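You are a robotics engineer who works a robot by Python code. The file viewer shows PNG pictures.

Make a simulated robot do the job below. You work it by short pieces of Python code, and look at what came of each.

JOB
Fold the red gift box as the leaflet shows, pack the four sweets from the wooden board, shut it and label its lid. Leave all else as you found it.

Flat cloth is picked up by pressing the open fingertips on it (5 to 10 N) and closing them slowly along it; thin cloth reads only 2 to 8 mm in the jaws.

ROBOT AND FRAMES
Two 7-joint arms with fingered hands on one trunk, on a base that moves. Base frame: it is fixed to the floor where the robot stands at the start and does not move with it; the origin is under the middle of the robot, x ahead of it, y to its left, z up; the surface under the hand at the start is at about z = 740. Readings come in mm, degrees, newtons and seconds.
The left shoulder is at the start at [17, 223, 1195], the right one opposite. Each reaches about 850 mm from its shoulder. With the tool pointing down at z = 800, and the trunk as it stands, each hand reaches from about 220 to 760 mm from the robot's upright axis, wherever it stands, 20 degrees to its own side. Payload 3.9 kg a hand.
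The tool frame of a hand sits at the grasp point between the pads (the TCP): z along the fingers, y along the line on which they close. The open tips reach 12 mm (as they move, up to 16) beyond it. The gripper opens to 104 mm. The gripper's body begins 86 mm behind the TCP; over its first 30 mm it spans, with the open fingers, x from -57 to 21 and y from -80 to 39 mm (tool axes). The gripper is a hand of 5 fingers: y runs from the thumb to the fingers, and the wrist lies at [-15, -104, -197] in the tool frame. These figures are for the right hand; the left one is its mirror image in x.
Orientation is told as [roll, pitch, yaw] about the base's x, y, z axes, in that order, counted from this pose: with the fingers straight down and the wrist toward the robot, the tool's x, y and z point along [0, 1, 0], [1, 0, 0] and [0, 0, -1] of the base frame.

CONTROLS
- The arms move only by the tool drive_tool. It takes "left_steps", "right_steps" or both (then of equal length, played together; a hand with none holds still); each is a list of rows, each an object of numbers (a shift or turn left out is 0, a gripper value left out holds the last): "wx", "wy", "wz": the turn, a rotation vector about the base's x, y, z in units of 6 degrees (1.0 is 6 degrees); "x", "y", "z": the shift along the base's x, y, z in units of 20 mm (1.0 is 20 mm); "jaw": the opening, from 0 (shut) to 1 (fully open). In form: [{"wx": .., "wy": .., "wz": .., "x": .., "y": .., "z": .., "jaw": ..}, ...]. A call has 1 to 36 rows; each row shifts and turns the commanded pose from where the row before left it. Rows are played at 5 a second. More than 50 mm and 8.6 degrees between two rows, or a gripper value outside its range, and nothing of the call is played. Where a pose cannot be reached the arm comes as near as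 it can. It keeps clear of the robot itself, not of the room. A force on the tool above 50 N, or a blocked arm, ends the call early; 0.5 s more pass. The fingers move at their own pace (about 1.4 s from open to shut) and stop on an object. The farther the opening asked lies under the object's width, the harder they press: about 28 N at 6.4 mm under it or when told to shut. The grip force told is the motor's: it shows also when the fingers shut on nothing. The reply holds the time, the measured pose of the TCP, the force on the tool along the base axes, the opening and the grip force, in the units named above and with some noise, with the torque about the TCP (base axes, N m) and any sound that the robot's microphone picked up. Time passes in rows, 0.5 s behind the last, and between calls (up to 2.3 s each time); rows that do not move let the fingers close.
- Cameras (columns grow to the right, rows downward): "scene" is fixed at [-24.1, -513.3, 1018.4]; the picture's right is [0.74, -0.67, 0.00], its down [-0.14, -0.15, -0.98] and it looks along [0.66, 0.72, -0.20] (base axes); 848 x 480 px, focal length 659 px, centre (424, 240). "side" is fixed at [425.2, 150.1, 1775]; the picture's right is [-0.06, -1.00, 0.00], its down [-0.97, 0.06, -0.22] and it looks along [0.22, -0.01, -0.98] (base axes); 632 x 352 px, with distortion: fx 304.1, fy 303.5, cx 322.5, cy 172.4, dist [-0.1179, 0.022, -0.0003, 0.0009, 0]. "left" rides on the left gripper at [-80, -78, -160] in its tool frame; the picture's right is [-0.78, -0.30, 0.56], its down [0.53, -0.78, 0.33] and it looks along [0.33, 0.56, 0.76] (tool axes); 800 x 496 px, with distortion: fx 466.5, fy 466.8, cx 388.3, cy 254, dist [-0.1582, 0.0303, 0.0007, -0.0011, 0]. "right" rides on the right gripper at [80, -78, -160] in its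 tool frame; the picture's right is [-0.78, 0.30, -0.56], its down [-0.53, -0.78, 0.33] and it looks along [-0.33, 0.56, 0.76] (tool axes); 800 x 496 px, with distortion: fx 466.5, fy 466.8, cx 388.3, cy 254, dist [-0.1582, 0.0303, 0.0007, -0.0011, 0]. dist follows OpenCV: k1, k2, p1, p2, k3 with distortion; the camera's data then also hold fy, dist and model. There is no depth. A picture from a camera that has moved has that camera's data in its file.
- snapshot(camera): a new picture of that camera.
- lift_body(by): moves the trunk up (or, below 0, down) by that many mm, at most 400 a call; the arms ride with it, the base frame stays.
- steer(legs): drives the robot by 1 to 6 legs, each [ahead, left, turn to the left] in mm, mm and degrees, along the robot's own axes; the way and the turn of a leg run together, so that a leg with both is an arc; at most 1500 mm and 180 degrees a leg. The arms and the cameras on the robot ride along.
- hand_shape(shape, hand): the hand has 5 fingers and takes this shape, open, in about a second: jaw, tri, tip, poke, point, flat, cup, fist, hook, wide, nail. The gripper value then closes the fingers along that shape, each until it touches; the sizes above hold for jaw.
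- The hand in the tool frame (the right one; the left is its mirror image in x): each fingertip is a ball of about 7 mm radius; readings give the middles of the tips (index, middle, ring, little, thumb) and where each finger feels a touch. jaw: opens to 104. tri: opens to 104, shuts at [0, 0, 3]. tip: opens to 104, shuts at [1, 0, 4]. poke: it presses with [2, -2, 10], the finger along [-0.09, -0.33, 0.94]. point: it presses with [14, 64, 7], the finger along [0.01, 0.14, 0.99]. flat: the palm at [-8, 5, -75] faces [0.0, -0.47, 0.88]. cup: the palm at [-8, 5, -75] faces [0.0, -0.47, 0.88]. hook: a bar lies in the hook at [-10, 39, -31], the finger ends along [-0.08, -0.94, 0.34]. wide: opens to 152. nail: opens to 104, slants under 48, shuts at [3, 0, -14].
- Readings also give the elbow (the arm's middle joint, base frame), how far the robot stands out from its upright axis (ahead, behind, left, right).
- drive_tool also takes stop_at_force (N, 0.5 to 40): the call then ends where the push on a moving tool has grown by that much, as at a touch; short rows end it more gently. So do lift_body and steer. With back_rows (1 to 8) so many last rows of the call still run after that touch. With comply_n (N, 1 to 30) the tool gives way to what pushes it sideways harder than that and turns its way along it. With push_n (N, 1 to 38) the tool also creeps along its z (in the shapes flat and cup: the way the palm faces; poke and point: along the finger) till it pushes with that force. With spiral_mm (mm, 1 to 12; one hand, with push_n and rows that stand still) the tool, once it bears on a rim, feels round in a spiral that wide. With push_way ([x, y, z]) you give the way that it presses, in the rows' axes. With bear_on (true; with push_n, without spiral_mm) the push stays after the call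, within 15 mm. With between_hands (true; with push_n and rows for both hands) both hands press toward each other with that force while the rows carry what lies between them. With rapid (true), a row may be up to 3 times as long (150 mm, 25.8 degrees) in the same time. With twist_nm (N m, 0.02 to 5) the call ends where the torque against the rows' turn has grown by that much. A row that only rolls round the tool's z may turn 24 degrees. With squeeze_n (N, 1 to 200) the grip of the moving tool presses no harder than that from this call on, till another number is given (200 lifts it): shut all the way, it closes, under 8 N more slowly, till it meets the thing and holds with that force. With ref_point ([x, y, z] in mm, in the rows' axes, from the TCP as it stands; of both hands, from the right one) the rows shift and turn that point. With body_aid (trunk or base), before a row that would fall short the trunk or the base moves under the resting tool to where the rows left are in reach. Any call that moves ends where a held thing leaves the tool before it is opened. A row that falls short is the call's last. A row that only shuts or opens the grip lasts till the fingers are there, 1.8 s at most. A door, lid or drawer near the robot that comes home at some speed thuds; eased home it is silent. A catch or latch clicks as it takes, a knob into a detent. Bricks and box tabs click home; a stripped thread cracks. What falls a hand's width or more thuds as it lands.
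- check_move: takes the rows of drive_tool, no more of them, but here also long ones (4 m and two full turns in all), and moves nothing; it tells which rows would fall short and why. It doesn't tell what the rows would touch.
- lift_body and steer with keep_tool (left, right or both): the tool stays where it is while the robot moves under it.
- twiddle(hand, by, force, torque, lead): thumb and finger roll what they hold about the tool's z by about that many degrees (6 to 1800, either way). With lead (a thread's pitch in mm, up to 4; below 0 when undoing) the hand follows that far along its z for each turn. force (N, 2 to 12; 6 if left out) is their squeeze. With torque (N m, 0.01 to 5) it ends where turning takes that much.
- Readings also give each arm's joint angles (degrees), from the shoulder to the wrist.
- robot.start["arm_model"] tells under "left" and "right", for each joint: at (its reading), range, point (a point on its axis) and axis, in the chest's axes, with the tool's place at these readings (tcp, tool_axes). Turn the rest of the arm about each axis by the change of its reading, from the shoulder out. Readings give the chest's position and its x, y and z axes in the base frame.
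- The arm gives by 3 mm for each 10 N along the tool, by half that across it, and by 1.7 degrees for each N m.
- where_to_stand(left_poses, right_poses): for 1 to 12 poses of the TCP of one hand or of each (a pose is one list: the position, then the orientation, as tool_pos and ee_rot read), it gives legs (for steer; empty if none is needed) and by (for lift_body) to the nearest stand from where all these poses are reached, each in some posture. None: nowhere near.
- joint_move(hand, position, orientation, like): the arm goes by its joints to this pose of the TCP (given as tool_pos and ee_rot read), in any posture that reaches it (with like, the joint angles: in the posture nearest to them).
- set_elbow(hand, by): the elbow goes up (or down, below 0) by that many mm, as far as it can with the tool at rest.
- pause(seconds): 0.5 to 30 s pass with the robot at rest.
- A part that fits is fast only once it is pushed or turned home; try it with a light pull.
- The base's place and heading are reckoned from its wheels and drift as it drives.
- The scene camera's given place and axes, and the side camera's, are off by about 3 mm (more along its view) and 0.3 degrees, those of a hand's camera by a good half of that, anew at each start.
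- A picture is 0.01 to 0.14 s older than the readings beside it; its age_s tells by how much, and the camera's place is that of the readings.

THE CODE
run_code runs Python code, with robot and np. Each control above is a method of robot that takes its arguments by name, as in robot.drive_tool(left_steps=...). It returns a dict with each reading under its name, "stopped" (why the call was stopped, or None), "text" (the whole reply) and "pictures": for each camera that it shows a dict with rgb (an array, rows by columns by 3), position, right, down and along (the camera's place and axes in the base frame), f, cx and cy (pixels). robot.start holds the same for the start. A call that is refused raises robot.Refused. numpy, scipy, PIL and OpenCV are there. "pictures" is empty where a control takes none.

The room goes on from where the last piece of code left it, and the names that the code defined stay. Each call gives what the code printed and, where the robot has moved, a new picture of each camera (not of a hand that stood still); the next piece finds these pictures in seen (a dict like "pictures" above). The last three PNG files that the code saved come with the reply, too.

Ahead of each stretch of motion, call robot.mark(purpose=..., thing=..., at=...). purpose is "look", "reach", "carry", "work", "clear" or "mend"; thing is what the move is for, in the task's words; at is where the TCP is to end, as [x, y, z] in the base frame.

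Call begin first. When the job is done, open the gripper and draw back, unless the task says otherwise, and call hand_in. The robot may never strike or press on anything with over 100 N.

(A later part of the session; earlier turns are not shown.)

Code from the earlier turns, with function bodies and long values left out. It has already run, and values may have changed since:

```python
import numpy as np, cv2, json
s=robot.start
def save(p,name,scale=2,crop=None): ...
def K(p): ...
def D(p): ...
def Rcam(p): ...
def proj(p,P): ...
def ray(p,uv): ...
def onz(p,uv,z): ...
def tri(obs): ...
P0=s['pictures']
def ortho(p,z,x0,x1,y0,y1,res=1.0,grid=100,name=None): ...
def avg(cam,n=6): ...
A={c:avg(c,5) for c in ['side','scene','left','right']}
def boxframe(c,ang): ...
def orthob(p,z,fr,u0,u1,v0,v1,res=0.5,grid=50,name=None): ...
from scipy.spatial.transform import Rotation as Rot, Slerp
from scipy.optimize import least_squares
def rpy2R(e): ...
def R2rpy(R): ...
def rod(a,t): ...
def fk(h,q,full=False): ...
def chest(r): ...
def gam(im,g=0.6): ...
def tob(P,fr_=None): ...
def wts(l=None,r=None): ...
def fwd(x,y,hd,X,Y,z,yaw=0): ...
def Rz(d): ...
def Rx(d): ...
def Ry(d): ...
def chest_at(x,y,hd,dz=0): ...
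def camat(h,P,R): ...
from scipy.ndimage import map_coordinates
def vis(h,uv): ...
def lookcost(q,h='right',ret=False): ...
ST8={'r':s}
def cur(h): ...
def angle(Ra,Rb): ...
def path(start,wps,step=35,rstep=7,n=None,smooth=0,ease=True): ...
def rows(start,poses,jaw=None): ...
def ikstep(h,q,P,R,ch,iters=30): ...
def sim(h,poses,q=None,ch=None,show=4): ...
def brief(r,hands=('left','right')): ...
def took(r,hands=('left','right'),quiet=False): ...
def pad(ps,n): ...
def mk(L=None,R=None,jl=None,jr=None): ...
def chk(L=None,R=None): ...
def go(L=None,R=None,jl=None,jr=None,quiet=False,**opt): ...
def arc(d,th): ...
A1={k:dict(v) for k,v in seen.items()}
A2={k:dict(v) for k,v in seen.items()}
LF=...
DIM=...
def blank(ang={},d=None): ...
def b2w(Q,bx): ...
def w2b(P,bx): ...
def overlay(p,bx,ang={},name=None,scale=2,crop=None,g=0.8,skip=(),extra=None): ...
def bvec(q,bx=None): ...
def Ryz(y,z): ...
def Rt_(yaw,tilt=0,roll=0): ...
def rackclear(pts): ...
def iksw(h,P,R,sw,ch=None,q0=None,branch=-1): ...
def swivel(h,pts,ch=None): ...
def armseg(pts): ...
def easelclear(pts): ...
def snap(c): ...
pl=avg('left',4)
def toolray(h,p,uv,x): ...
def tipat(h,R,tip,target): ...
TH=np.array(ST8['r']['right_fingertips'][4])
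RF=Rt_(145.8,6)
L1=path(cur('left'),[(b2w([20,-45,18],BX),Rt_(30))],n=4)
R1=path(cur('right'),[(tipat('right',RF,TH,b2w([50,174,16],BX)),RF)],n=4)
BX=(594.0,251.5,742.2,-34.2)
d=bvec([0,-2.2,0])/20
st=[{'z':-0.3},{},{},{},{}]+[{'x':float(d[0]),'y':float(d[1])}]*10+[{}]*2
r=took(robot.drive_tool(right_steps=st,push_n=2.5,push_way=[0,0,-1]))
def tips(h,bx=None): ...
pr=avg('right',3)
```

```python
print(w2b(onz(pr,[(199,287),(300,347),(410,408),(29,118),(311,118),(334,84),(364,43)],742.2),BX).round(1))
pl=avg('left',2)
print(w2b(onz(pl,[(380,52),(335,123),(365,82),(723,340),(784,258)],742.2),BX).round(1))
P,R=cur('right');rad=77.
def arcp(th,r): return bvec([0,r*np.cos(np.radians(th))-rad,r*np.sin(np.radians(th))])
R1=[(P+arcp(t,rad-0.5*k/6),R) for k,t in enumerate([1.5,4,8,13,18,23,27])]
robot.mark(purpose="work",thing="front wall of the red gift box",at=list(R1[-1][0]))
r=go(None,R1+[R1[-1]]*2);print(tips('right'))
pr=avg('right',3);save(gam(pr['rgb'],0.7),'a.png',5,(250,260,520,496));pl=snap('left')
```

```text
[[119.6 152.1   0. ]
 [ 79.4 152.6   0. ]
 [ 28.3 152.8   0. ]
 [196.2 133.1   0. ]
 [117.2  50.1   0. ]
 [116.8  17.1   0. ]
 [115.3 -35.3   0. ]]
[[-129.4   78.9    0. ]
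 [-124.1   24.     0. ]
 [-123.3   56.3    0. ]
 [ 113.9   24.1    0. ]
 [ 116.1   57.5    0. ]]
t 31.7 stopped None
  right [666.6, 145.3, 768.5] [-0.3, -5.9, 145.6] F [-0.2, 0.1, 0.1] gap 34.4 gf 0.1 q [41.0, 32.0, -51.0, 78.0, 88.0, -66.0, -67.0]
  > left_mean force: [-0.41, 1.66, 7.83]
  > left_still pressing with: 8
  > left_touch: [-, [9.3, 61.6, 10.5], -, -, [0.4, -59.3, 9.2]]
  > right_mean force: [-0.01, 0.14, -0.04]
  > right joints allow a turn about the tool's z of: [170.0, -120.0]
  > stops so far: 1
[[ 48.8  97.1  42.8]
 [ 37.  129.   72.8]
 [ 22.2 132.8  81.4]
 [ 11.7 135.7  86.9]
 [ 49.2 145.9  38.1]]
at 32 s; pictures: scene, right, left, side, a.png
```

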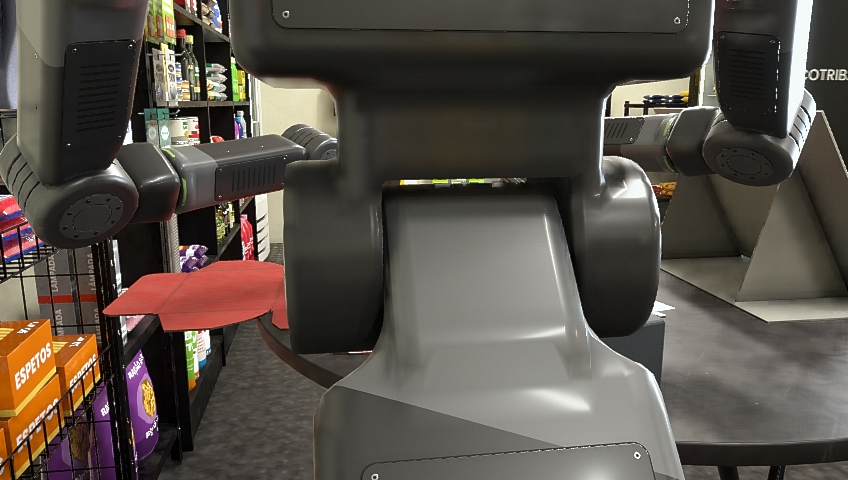

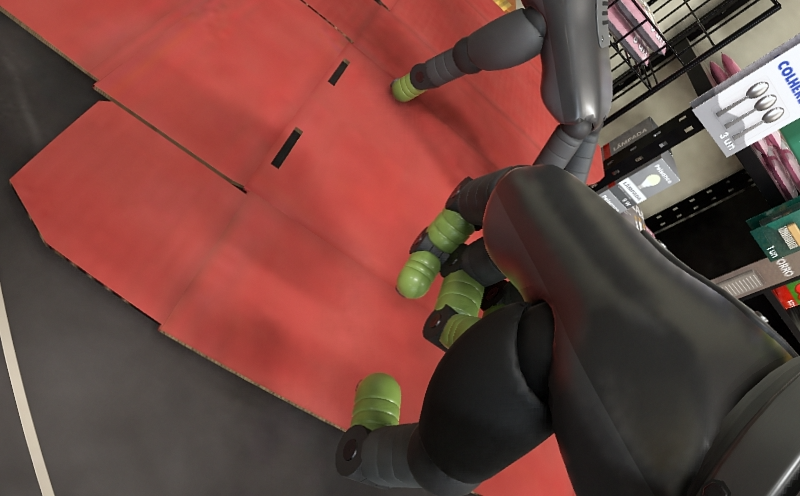

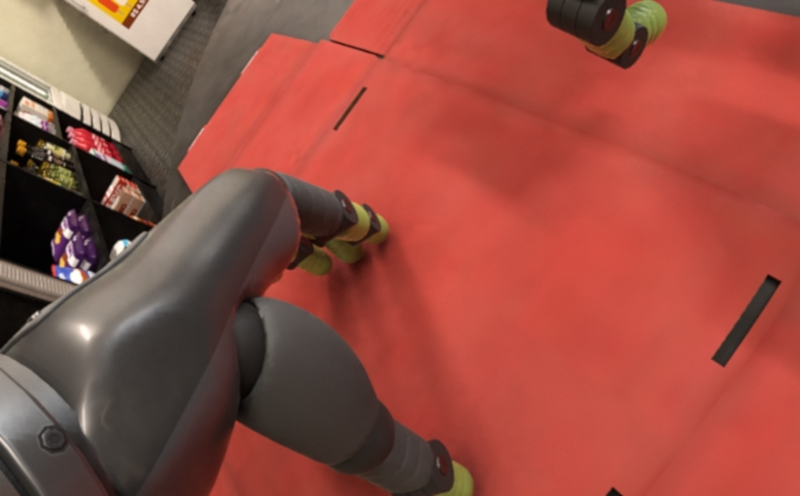

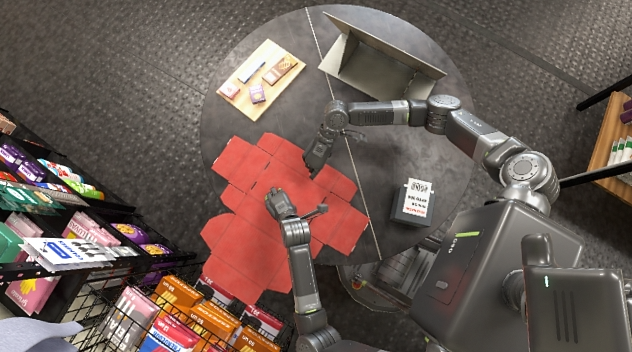

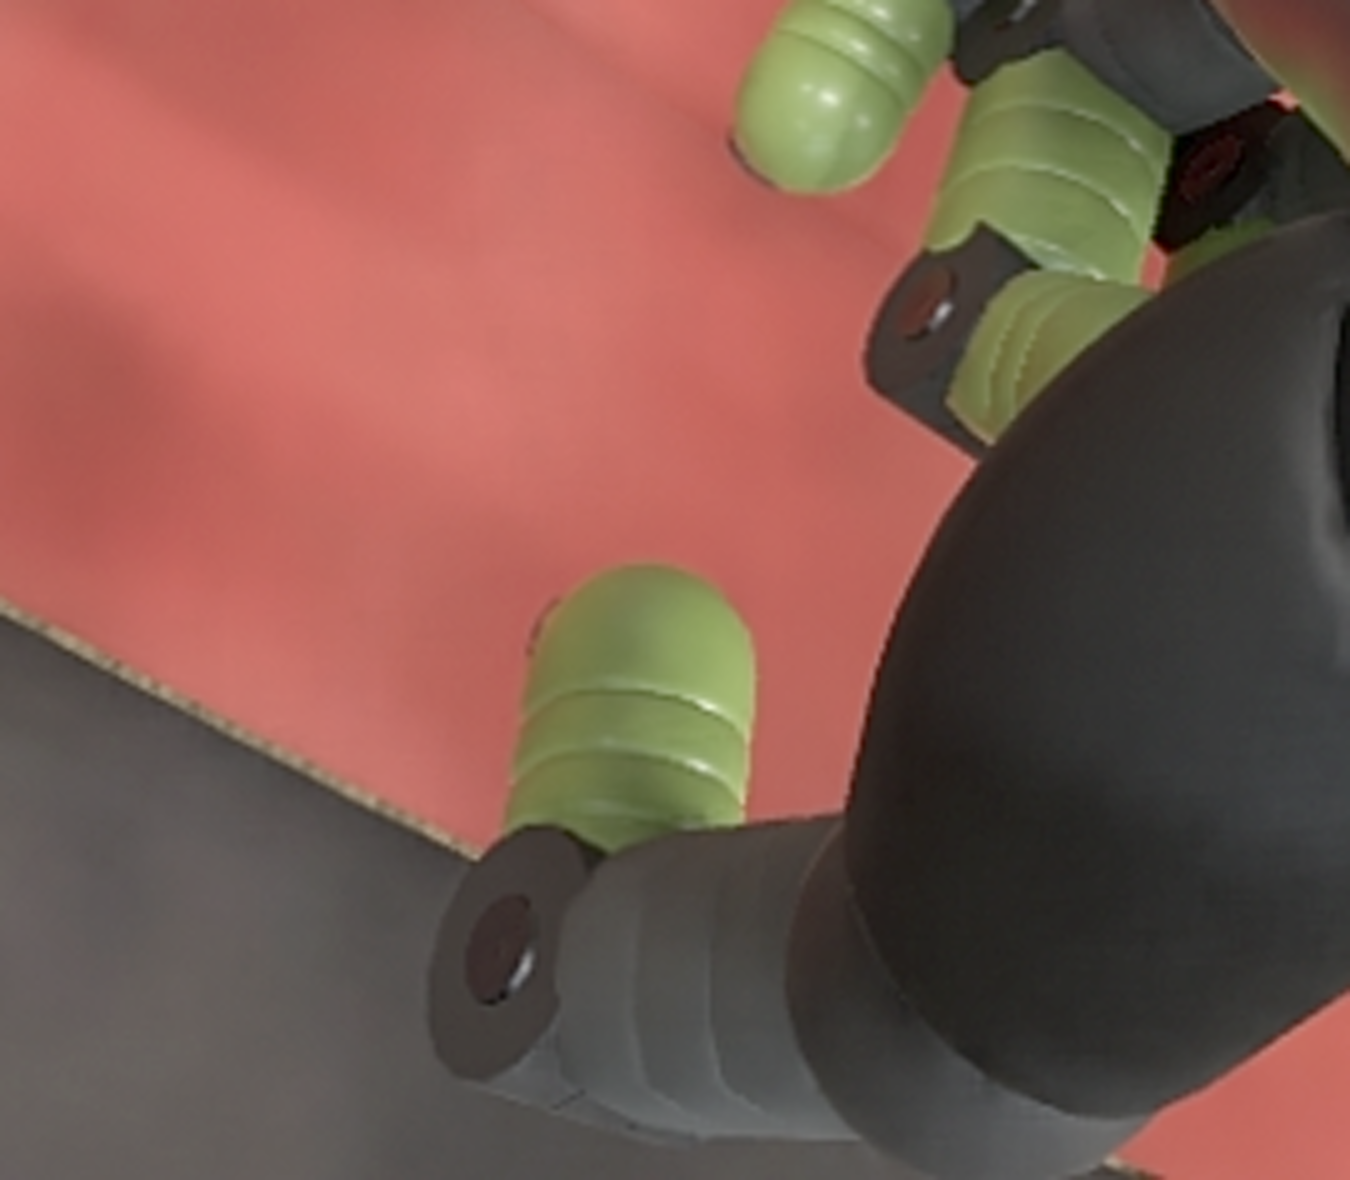

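```python
A3={'right':avg('right',3),'left':avg('left',3),'side':avg('side',3)}
def redness(p):
    im=p['rgb'].astype(np.float32)+4
    return (im[...,0]-0.5*(im[...,1]+im[...,2]))
def outline_flat(d):
    pl,_=blank({},d);E=[]
    def add(k,idx):
        q=pl[k];c=q.mean(0)
        for i in idx:
            a,b=q[i],q[(i+1)%len(q)];t=(b-a)/np.linalg.norm(b-a);n=np.array([t[1],-t[0],0])
            if n@(a-c)<0:n=-n
            E.append((k,i,a,b,n))
    add('F',[2,7])
    for k in ['eFp','eFm','eBp','eBm']: add(k,[1,3])
    for k in ['Wp','Wm']: add(k,[1,2])
    add('K',[1,4,7])
    for k in ['Ip','Im']: add(k,[1,6,11])
    for k in pl:
        if k.startswith('slot'): 
            add(k,[0,1,2,3])
            for j in range(4): e=E[-1-j];E[-1-j]=e[:4]+(-e[4],)
    return E
def corr(p,c):
    q=dict(p);Rc=Rcam(p);M=Rot.from_rotvec(np.radians(c[3:])).as_matrix()@Rc
    q['position']=p['position']+Rc.T@c[:3];q['right'],q['down'],q['along']=M;return q
_blank0=blank
def blank(ang={},d=None):
    d=d or DIM;out,frs=_blank0(ang,d)
    for nm,s2 in (('p',1),('m',-1)):
        for sv in (1,-1): out['slot'+nm+str(sv)]=np.array([[s2*d['s0'],sv*d['v0'],0],[s2*d['s1'],sv*d['v0'],0],[s2*d['s1'],sv*d['v1'],0],[s2*d['s0'],sv*d['v1'],0]])
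    return out,frs
DIM.update(s0=114.5,s1=119.,v0=26.,v1=58.)
DK=['b','hf','el','hi','wl','fl','af','dl','s0','s1','v0','v1']
IM=[('left',P0['left'],0),('right',P0['right'],0),('left',A1['left'],0),('right',A1['right'],0),('side',A['side'],0),('scene',A['scene'],0),
    ('left',A2['left'],1),('right',A2['right'],1),('right',LF,1),('left',A3['left'],2),('right',A3['right'],2)]
CN=['left','right','side','scene']
def unpack(x):
    d=dict(DIM);d.update(zip(DK,x[:12]));bxs=[(x[12+3*i],x[13+3*i],742.2,x[14+3*i]) for i in range(3)]
    return d,bxs,{c:x[21+6*i:27+6*i] for i,c in enumerate(CN)}
x=np.r_[[DIM[k] for k in DK],595,254,-34.2,594,251.5,-34.2,591,253,-35,np.zeros(24)];x0=x.copy()
RD=[cv2.GaussianBlur(redness(p),(0,0),0.6) for _,p,_ in IM]
for it,rng_ in enumerate([10,7,4,3]):
    d,bxs,cc=unpack(x);E=outline_flat(d);obs=[]
    for j,(c,p,g) in enumerate(IM):
        q=corr(p,cc[c]);ei=[];ts=[]
        for i,e in enumerate(E):
            if e[0].startswith('slot') and c in('side','scene'): continue
            for t in np.linspace(0.2,0.8,max(2,int(np.linalg.norm(e[3]-e[2])/10))): ei.append(i);ts.append(t)
        ei=np.array(ei);ts=np.array(ts);a=np.array([E[i][2] for i in ei]);b_=np.array([E[i][3] for i in ei]);nn=np.array([E[i][4] for i in ei])
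        Q=a+(b_-a)*ts[:,None];uv=proj(q,b2w(Q,bxs[g]));tv=proj(q,b2w(Q+(b_-a)*0.01,bxs[g]))-uv;nv=proj(q,b2w(Q+nn,bxs[g]))-uv
        tv/=np.linalg.norm(tv,axis=1)[:,None]+1e-9;n2=np.c_[tv[:,1],-tv[:,0]];n2*=np.sign((n2*nv).sum(1))[:,None]
        H_,W_=RD[j].shape;ok=(uv[:,0]>8)&(uv[:,0]<W_-8)&(uv[:,1]>8)&(uv[:,1]<H_-8)
        rr=rng_ if c in('left','right') else max(2,rng_/2.5)
        ss=np.arange(-rr,rr+.01,0.25);S=uv[:,None]+n2[:,None]*ss[None,:,None]
        val=map_coordinates(RD[j],[S[...,1],S[...,0]],order=1,mode='nearest');gr=-np.gradient(val,0.25,axis=1);k=gr.argmax(1)
        ok&=(gr.max(1)>18)&(k>0)&(k<len(ss)-1)
        obs.append((ei[ok],ts[ok],(uv+n2*ss[k][:,None])[ok],n2[ok]))
    def resid(x):
        d,bxs,cc=unpack(x);E=outline_flat(d);Aa=np.array([e[2] for e in E]);Bb=np.array([e[3] for e in E]);rs=[]
        for (c,p,g),(ei,ts,m,n2) in zip(IM,obs):
            if len(ei)==0: continue
            uv=proj(corr(p,cc[c]),b2w(Aa[ei]+(Bb[ei]-Aa[ei])*ts[:,None],bxs[g]));rs.append(((uv-m)*n2).sum(1))
        rs+=[(x[:12]-x0[:12])*0.5]+[cc[c]*np.array([1,1,1,10,10,10])*(1.2 if c in('left','right') else 0.7) for c in CN]
        return np.concatenate(rs)
    o=least_squares(resid,x,loss='soft_l1',f_scale=0.8,max_nfev=15);x=o.x
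    print(it,[len(ob[0]) for ob in obs],np.median(np.abs(o.fun)).round(2))
d,bxs,cc=unpack(x);print({k:round(d[k],1) for k in DK});print(np.round(bxs,1));print({c:v.round(2) for c,v in cc.items()})
```

```text
0 [68, 56, 92, 45, 119, 86, 52, 78, 72, 32, 47] 0.32
1 [67, 60, 92, 46, 118, 145, 54, 82, 72, 41, 48] 0.29
2 [67, 60, 91, 46, 116, 145, 53, 82, 72, 40, 48] 0.27
3 [67, 60, 91, 46, 117, 145, 53, 82, 72, 40, 48] 0.26
{'b': np.float64(78.8), 'hf': np.float64(78.1), 'el': np.float64(75.2), 'hi': np.float64(76.5), 'wl': np.float64(68.5), 'fl': np.float64(73.7), 'af': np.float64(107.7), 'dl': np.float64(154.2), 's0': np.float64(114.3), 's1': np.float64(118.9), 'v0': np.float64(25.5), 'v1': np.float64(58.0)}
[[596.  253.6 742.2 -34.1]
 [592.2 252.2 742.2 -34. ]
 [588.5 256.2 742.2 -35.2]]
{'left': array([ 1.02,  0.41,  2.55,  0.04, -0.02,  0.03]), 'right': array([-1.54, -0.08,  5.01,  0.1 , -0.1 , -0.04]), 'side': array([ 0.57, -0.18, -1.53, -0.  , -0.15, -0.1 ]), 'scene': array([ 0.33,  0.29, -0.55,  0.34,  0.07, -0.14])}
at 32 s; pictures: none, as the robot has not moved
```

```python
DIM=d;CC=cc;BX=tuple(bxs[2]);OFF=np.array([-3.8,-1.4,0])
def fix(p,c):
    q=corr(p,CC[c])
    if c in('side','scene'): q['position']=q['position']+OFF
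    return q
def cam(c,n=2): return fix(avg(c,n),c)
def lidpose(th,roll,r=246.,u0=90.,off=0.,pit=20.):
    t=np.radians(th);rho=np.array([0,-np.cos(t),np.sin(t)]);n=np.array([0,np.sin(t),np.cos(t)])
    f=np.radians(roll);nr=np.array([0,np.sin(f),np.cos(f)]);U=np.array([1.,0,0]);p=np.radians(pit)
    z=-U*np.cos(p)-nr*np.sin(p);y=nr*np.cos(p)-U*np.sin(p)
    return b2w(np.array([u0,-DIM['b'],-1])+rho*r+n*off,BX),Ryz(bvec(y),bvec(z))
Pp,Rp=lidpose(0,10,u0=140,off=2)
L1=path(cur('left'),[(b2w([30,-60,45],BX),Rt_(33,5)),(b2w([130,-250,90],BX),Rt_(52,45)),(b2w([155,-325,45],BX),Rp),(Pp,Rp)],smooth=3,step=35)
o=sim('left',L1,show=2);print([round(rackclear(x[3])) for x in o])
AR=[lidpose(th,10+th*0.72,off=2+min(th,10)) for th in np.arange(0,136,7.5)]
o2=sim('left',AR,q=o[-1][0],show=2);print([round(rackclear(x[3])) for x in o2])
chk(L1+AR[:36-len(L1)])
```

```text
left 0 [ 33.  26. -53.  97.  22. -61.  29.] err 0 0 elbow [125. 173. 944.]
left 2 [ 22.  35. -48. 111.  10. -56.  38.] err 0 0 elbow [ 55. 153. 942.]
left 4 [  5.  43. -38. 120. -10. -44.  51.] err 0 0 elbow [-22. 106. 949.]
left 6 [-18.  41. -20. 122. -36. -29.  68.] err 0 0 elbow [-70.  25. 952.]
left 8 [-30.   9.  10. 115. -69.   9.  79.] err 0 0 elbow [  11. -131.  909.]
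left 10 [-21.  -8.  31. 100. -54.  43.  51.] err 0 0 elbow [ 110. -149.  888.]
left 12 [-14.  -8.  37.  83. -47.  59.  37.] err 0 0 elbow [ 126. -113.  876.]
left 13 [-11.  -6.  38.  76. -46.  62.  34.] err 0 0 elbow [129. -98. 873.]
[165, 154, 154, 167, 184, 202, 218, 226, 212, 199, 187, 175, 167, 162]
left 0 [ -5.  -5.  37.  71. -48.  59.  33.] err 0 0 elbow [143. -61. 868.]
left 2 [-11.  -6.  33.  92. -55.  49.  37.] err 0 0 elbow [132. -96. 873.]
left 4 [-15.  -7.  27. 108. -65.  41.  39.] err 0 0 elbow [ 121. -118.  878.]
left 6 [-19.  -6.  18. 120. -79.  32.  44.] err 0 0 elbow [ 108. -131.  883.]
left 8 [ -20.   -5.    8.  129. -104.   26.   54.] err 0 0 elbow [ 107. -139.  885.]
left 10 [ -21.  -13.   -2.  134. -129.   28.   56.] err 0 0 elbow [ 148. -164.  893.]
left 12 [ -22.  -20.  -13.  132. -148.   27.   53.] err 0 0 elbow [ 177. -189.  907.]
left 14 [ -24.  -22.  -23.  126. -164.   21.   49.] err 5 1 elbow [ 188. -205.  917.]
left 16 [ -27.  -22.  -27.  116. -164.   14.   32.] err 35 6 elbow [ 181. -216.  923.]
left 18 [ -27.  -22.  -27.  104. -164.    6.   18.] err 61 10 elbow [ 182. -215.  923.]
[146, 147, 153, 162, 176, 193, 214, 238, 265, 294, 325, 357, 389, 408, 408, 408, 408, 408, 408]
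check: every row is in reach
left fingertips at the last pose, as now bent (base frame): [[673.0, 112.0, 879.0], [678.0, 110.0, 895.0], [682.0, 103.0, 911.0], [678.0, 83.0, 924.0], [565.0, 136.0, 917.0]]
at 32 s; pictures: scene, side
```

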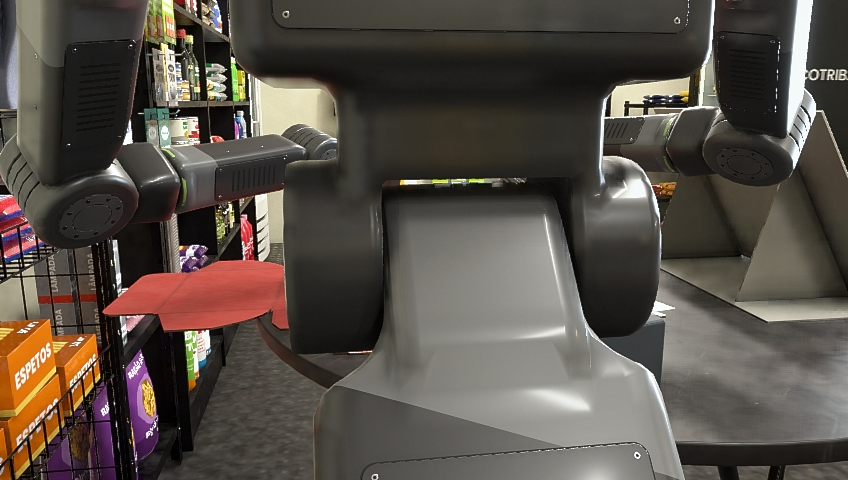

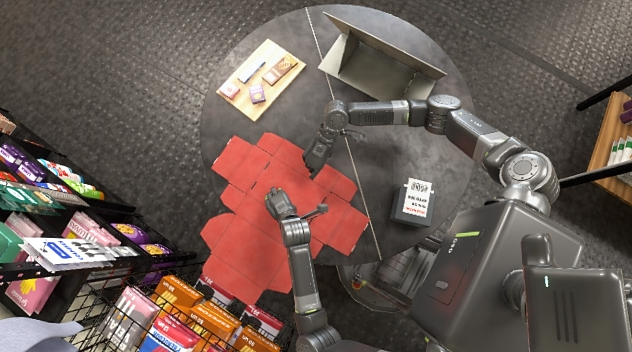

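```python
ch=chest(ST8['r'])
for pit in [20,35]:
  for sw in [10,30,50]:
    print('pit',pit,'sw',sw)
    q=None
    for th in [0,30,60,90,130]:
        P,R=lidpose(th,10+th*0.72,pit=pit);q,c=iksw('left',P,R,sw,q0=q,branch=1)
        pts=ch[0]+fk('left',q,True)[2]@ch[1].T
        print('  ',th,q.round(),round(c,4),w2b(pts[3],BX).round(),round(rackclear(pts)))
```

```text
pit 20 sw 10
   0 [ -8.   1.  27.  71. -34.  55.  26.] 0.0 [ 534. -212.  127.] 146
   30 [-17.  -1.  23. 105. -56.  37.  33.] 0.0 [ 585. -195.  137.] 170
   60 [ -22.    5.    4.  128. -101.   16.   56.] 0.0 [ 608. -225.  145.] 255
   90 [ -10.   14.  -30.  133. -214.   28.  141.] 0.0 [ 545. -267.  136.] 328
   130 [   7.    3.  -60.  110. -240.   49.  137.] 0.0 [ 455. -201.  128.] 334
pit 20 sw 30
   0 [-12.  12.  10.  71. -10.  50.  12.] 0.0 [ 552. -265.  137.] 146
   30 [-22.  13.  11. 105. -23.  26.   8.] 0.0 [ 606. -273.  153.] 170
   60 [-21.  22.  -6. 128. -53.  -3.  16.] 0.0 [ 600. -317.  165.] 250
   90 [  2.  28. -44. 133. -49. -40. -14.] 0.0 [ 486. -341.  159.] 248
   130 [ 22.   9. -74. 110. -55. -64. -32.] 0.0 [ 381. -236.  149.] 270
pit 20 sw 50
   0 [-12.  23.  -6.  71.  16.  51.  -3.] 0.0 [ 552. -320.  154.] 146
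   30 [-23.  28.  -2. 105.  22.  26. -29.] 0.0 [ 602. -350.  182.] 170
   60 [ -17.   39.  -18.  128.  100.   21. -129.] 0.0 [ 567. -398.  203.] 227
   90 [  19.   39.  -63.  133.  127.   55. -178.] 0.0 [ 416. -392.  202.] 162
   130 [  38.   12.  -90.  110.  132.   77. -201.] 0.0 [ 308. -249.  191.] 240
pit 35 sw 10
   0 [-13.  -1.  25.  87. -54.  33.  46.] 0.0 [ 563. -200.  131.] 156
   30 [-20.  -0.  17. 117. -96.  18.  72.] 0.0 [ 601. -201.  142.] 200
   60 [ -19.   10.   -9.  134. -201.   24.  153.] 0.0 [ 592. -249.  143.] 299
   90 [  -1.   12.  -43.  131. -235.   52.  155.] 0.0 [ 499. -251.  129.] 319
   130 [  11.   -4.  -65.   99. -255.   65.  149.] 0.0 [ 436. -159.  133.] 359
pit 35 sw 30
   0 [-17.  12.  11.  87. -19.  25.  22.] 0.0 [ 583. -266.  144.] 156
   30 [-23.  16.   6. 117.  56.  -1. -70.] 0.0 [ 615. -287.  160.] 200
   60 [-14.  27. -19. 134. -44. -35.   6.] 0.0 [ 563. -340.  165.] 270
   90 [ 13.  23. -57. 131. -55. -68. -12.] 0.0 [ 428. -312.  154.] 226
   130 [ 25.   1. -79.  99. -64. -80. -25.] 0.0 [ 365. -186.  153.] 313
pit 35 sw 50
   0 [-18.  25.  -4.  87.  27.  26. -12.] 0.0 [ 582. -333.  166.] 156
   30 [ -23.   32.   -6.  117.   96.   17. -101.] 0.0 [ 602. -369.  193.] 199
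   60 [  -4.   43.  -34.  134.  128.   49. -155.] 0.0 [ 513. -413.  206.] 219
   90 [  31.   30.  -75.  131.  129.   83. -180.] 0.0 [ 353. -349.  201.] 155
   130 [  39.    2.  -93.   99.  128.   93. -197.] 0.0 [ 298. -193.  193.] 296
at 32 s; pictures: none, as the robot has not moved
```

```python
Pp,Rp=lidpose(0,10,u0=140,off=3)
L1=path(cur('left'),[(b2w([30,-60,50],BX),Rt_(33,5)),(b2w([110,-270,110],BX),Rt_(52,45)),(b2w([145,-335,70],BX),Rp),(Pp,Rp)],smooth=2,step=35)
n=len(L1)
RH=Rt_(144.8,0)
R1=path(cur('right'),[(b2w([40,95,-2],BX),RH)],n=6)
chk(L1,R1)
robot.mark(purpose="reach",thing="lid of the red gift box (to raise the back wall)",at=list(Pp))
r=go(L1,R1);print(r['left_elbow'])
r=took(robot.hand_shape(shape='tip',hand='left'),quiet=True)
r=took(robot.drive_tool(right_steps=[{}]*3,push_n=6,bear_on=True));print(r['left_fingertips'],tips('right'))
overlay(cam('left'),BX,name='l.png')
```

```text
check: every row is in reach
left fingertips at the last pose, as now bent (base frame): [[266.0, 338.0, 789.0], [254.0, 348.0, 793.0], [238.0, 355.0, 798.0], [216.0, 348.0, 805.0], [221.0, 317.0, 683.0]]
right fingertips at the last pose, as now bent (base frame): [[622.0, 182.0, 755.0], [651.0, 175.0, 788.0], [663.0, 186.0, 796.0], [671.0, 194.0, 803.0], [662.0, 153.0, 756.0]]
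t 35.6 stopped None
  left [241.8, 326.4, 739.2] [26.5, -67.1, 30.0] F [0.3, 0.2, 0.2] gap 103.7 gf 0.1 q [-16.0, -0.0, 28.0, 76.0, -34.0, 56.0, 28.0]
  right [642.1, 168.4, 740.6] [0.3, 0.0, 144.9] F [0.1, 0.0, -0.1] gap 34.4 gf 0.0 q [43.0, 26.0, -55.0, 73.0, 80.0, -65.0, -62.0]
  > left joints allow a turn about the tool's z of: [170.0, -20.0]
  > right joints allow a turn about the tool's z of: [160.0, -110.0]
  > stops so far: 1
[89.1, -97.9, 877.1]
t 37.7 stopped None
  left [241.6, 326.2, 739.3] [26.5, -67.0, 30.0] F [-1.2, 0.7, -0.1] gap 95.8 gf 0.1 q [-16.0, -0.0, 28.0, 76.0, -34.0, 56.0, 28.0]
  right [643.1, 169.6, 736.5] [0.3, -0.2, 144.9] F [0.5, -0.2, 4.0] gap 34.6 gf 0.0 q [43.0, 25.0, -55.0, 72.0, 80.0, -64.0, -63.0]
  > left_mean force: [-0.11, 0.46, 0.37]
  > right_mean force: [0.34, 0.08, 1.45]
  > right_still pressing with: 6
  > right_touch: [[6.2, 19.6, -6.8], -, -, -, [-0.1, -26.5, -7.8]]
  > right joints allow a turn about the tool's z of: [160.0, -80.0]
  > stops so far: 1
[[-0.5, 58.7, 1.9], [8.8, -3.8, -47.2], [25.0, -7.5, -54.7], [36.1, -8.2, -62.1], [0.0, -59.9, 0.6]] [[ 41.1  70.4   8.5]
 [ 28.8  99.1  41.3]
 [ 13.8 101.9  50.1]
 [  3.3 104.2  55.8]
 [ 41.2 119.4   8.6]]
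at 38 s; pictures: scene, right, left, side, l.png
```

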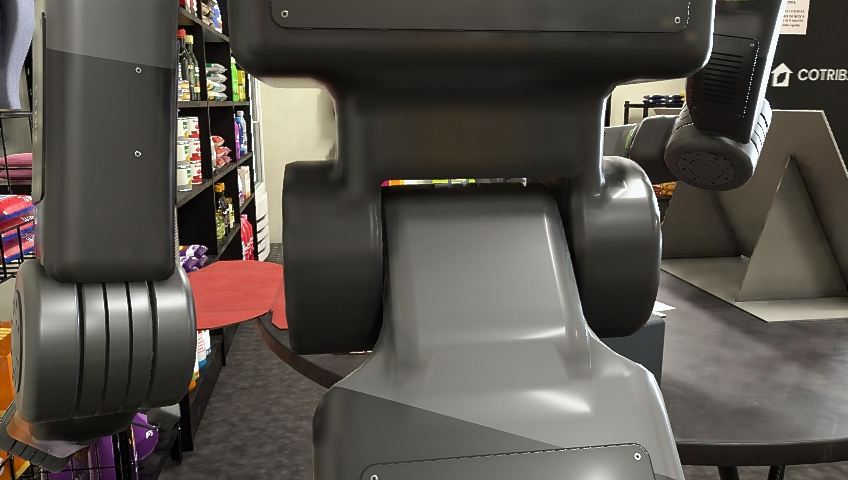

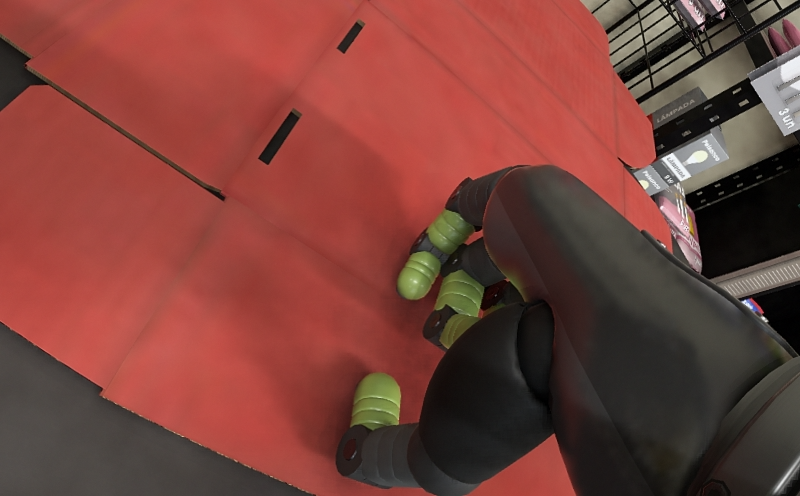

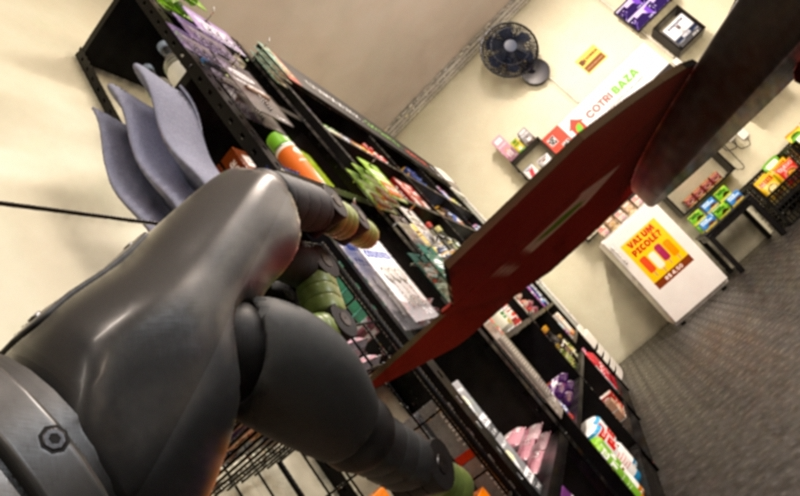

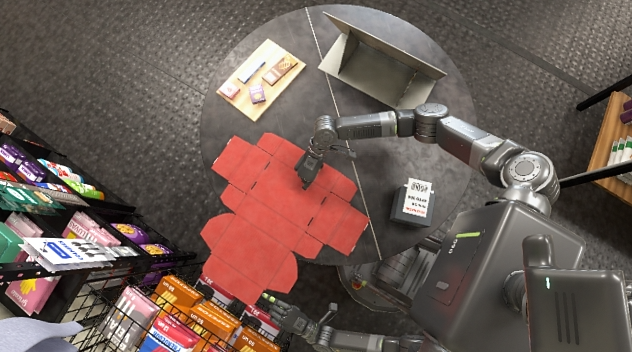

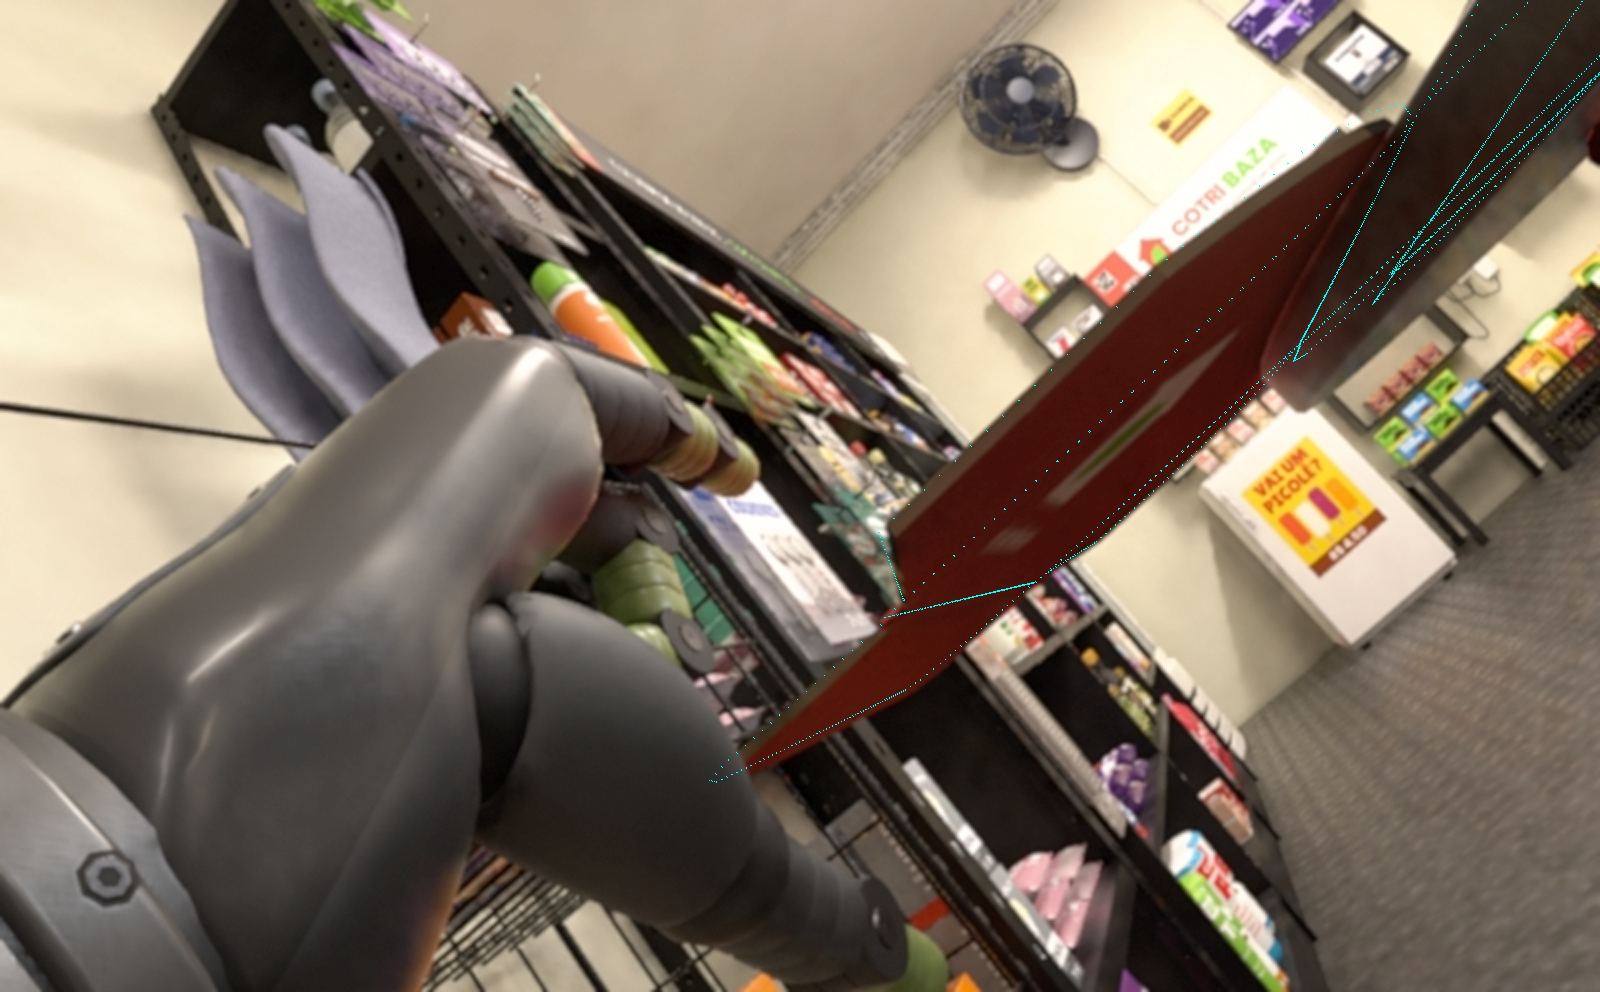

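```python
L1=path(cur('left'),[lidpose(0,10,u0=89,off=3)],n=5)
AR=[lidpose(th,10+th*0.72,u0=89,off=3+min(th,10)) for th in [2,6,11,17,23,29,35,41,47,53,58,60]]
chk(L1+AR+[lidpose(th,10+th*0.72,u0=89,off=13) for th in np.arange(66,137,6)])
robot.mark(purpose="work",thing="back wall of the red gift box",at=list(AR[-1][0]))
r=go(L1+AR+[AR[-1]]*3,jl=0.29);print(r['left_fingertips'],r['left_elbow'],r['left_moment'])
overlay(cam('left'),BX,{'B':60},name='l.png');overlay(cam('right'),BX,{'B':60},name='r.png');overlay(cam('side'),BX,{'B':60},name='a.png',scale=6,crop=(190,120,390,320))
```

```text
check: every row is in reach
left fingertips at the last pose, as now bent (base frame): [[669.0, 117.0, 899.0], [600.0, 84.0, 919.0], [598.0, 74.0, 935.0], [598.0, 66.0, 945.0], [558.0, 145.0, 929.0]]
t 44.7 stopped None
  left [379.1, 291.9, 961.8] [75.6, -34.3, -10.3] F [-1.8, 0.9, 0.2] gap 30.4 gf 0.1 q [-20.0, 23.0, -9.0, 130.0, -53.0, -7.0, 16.0]
  > left_mean force: [-1.66, 0.87, 0.72]
  > left_touch: [-, -, -, -, [-4.2, -25.8, -28.2]]
  > right_mean force: [1.4, -2.41, 5.66]
  > right_still pressing with: 6
  > right_touch: [[3.6, 29.4, -6.8], -, -, -, -]
  > left joints allow a turn about the tool's z of: [210.0, -20.0]
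  > stops so far: 1
[[0.0, 22.0, 4.1], [8.8, -3.8, -47.2], [25.0, -7.5, -54.7], [37.7, -7.9, -60.8], [-0.5, -21.7, 3.5]] [-20.8, -43.8, 908.8] [-0.01, 0.06, -0.05]
at 45 s; pictures: scene, left, side, l.png, r.png, a.png
```

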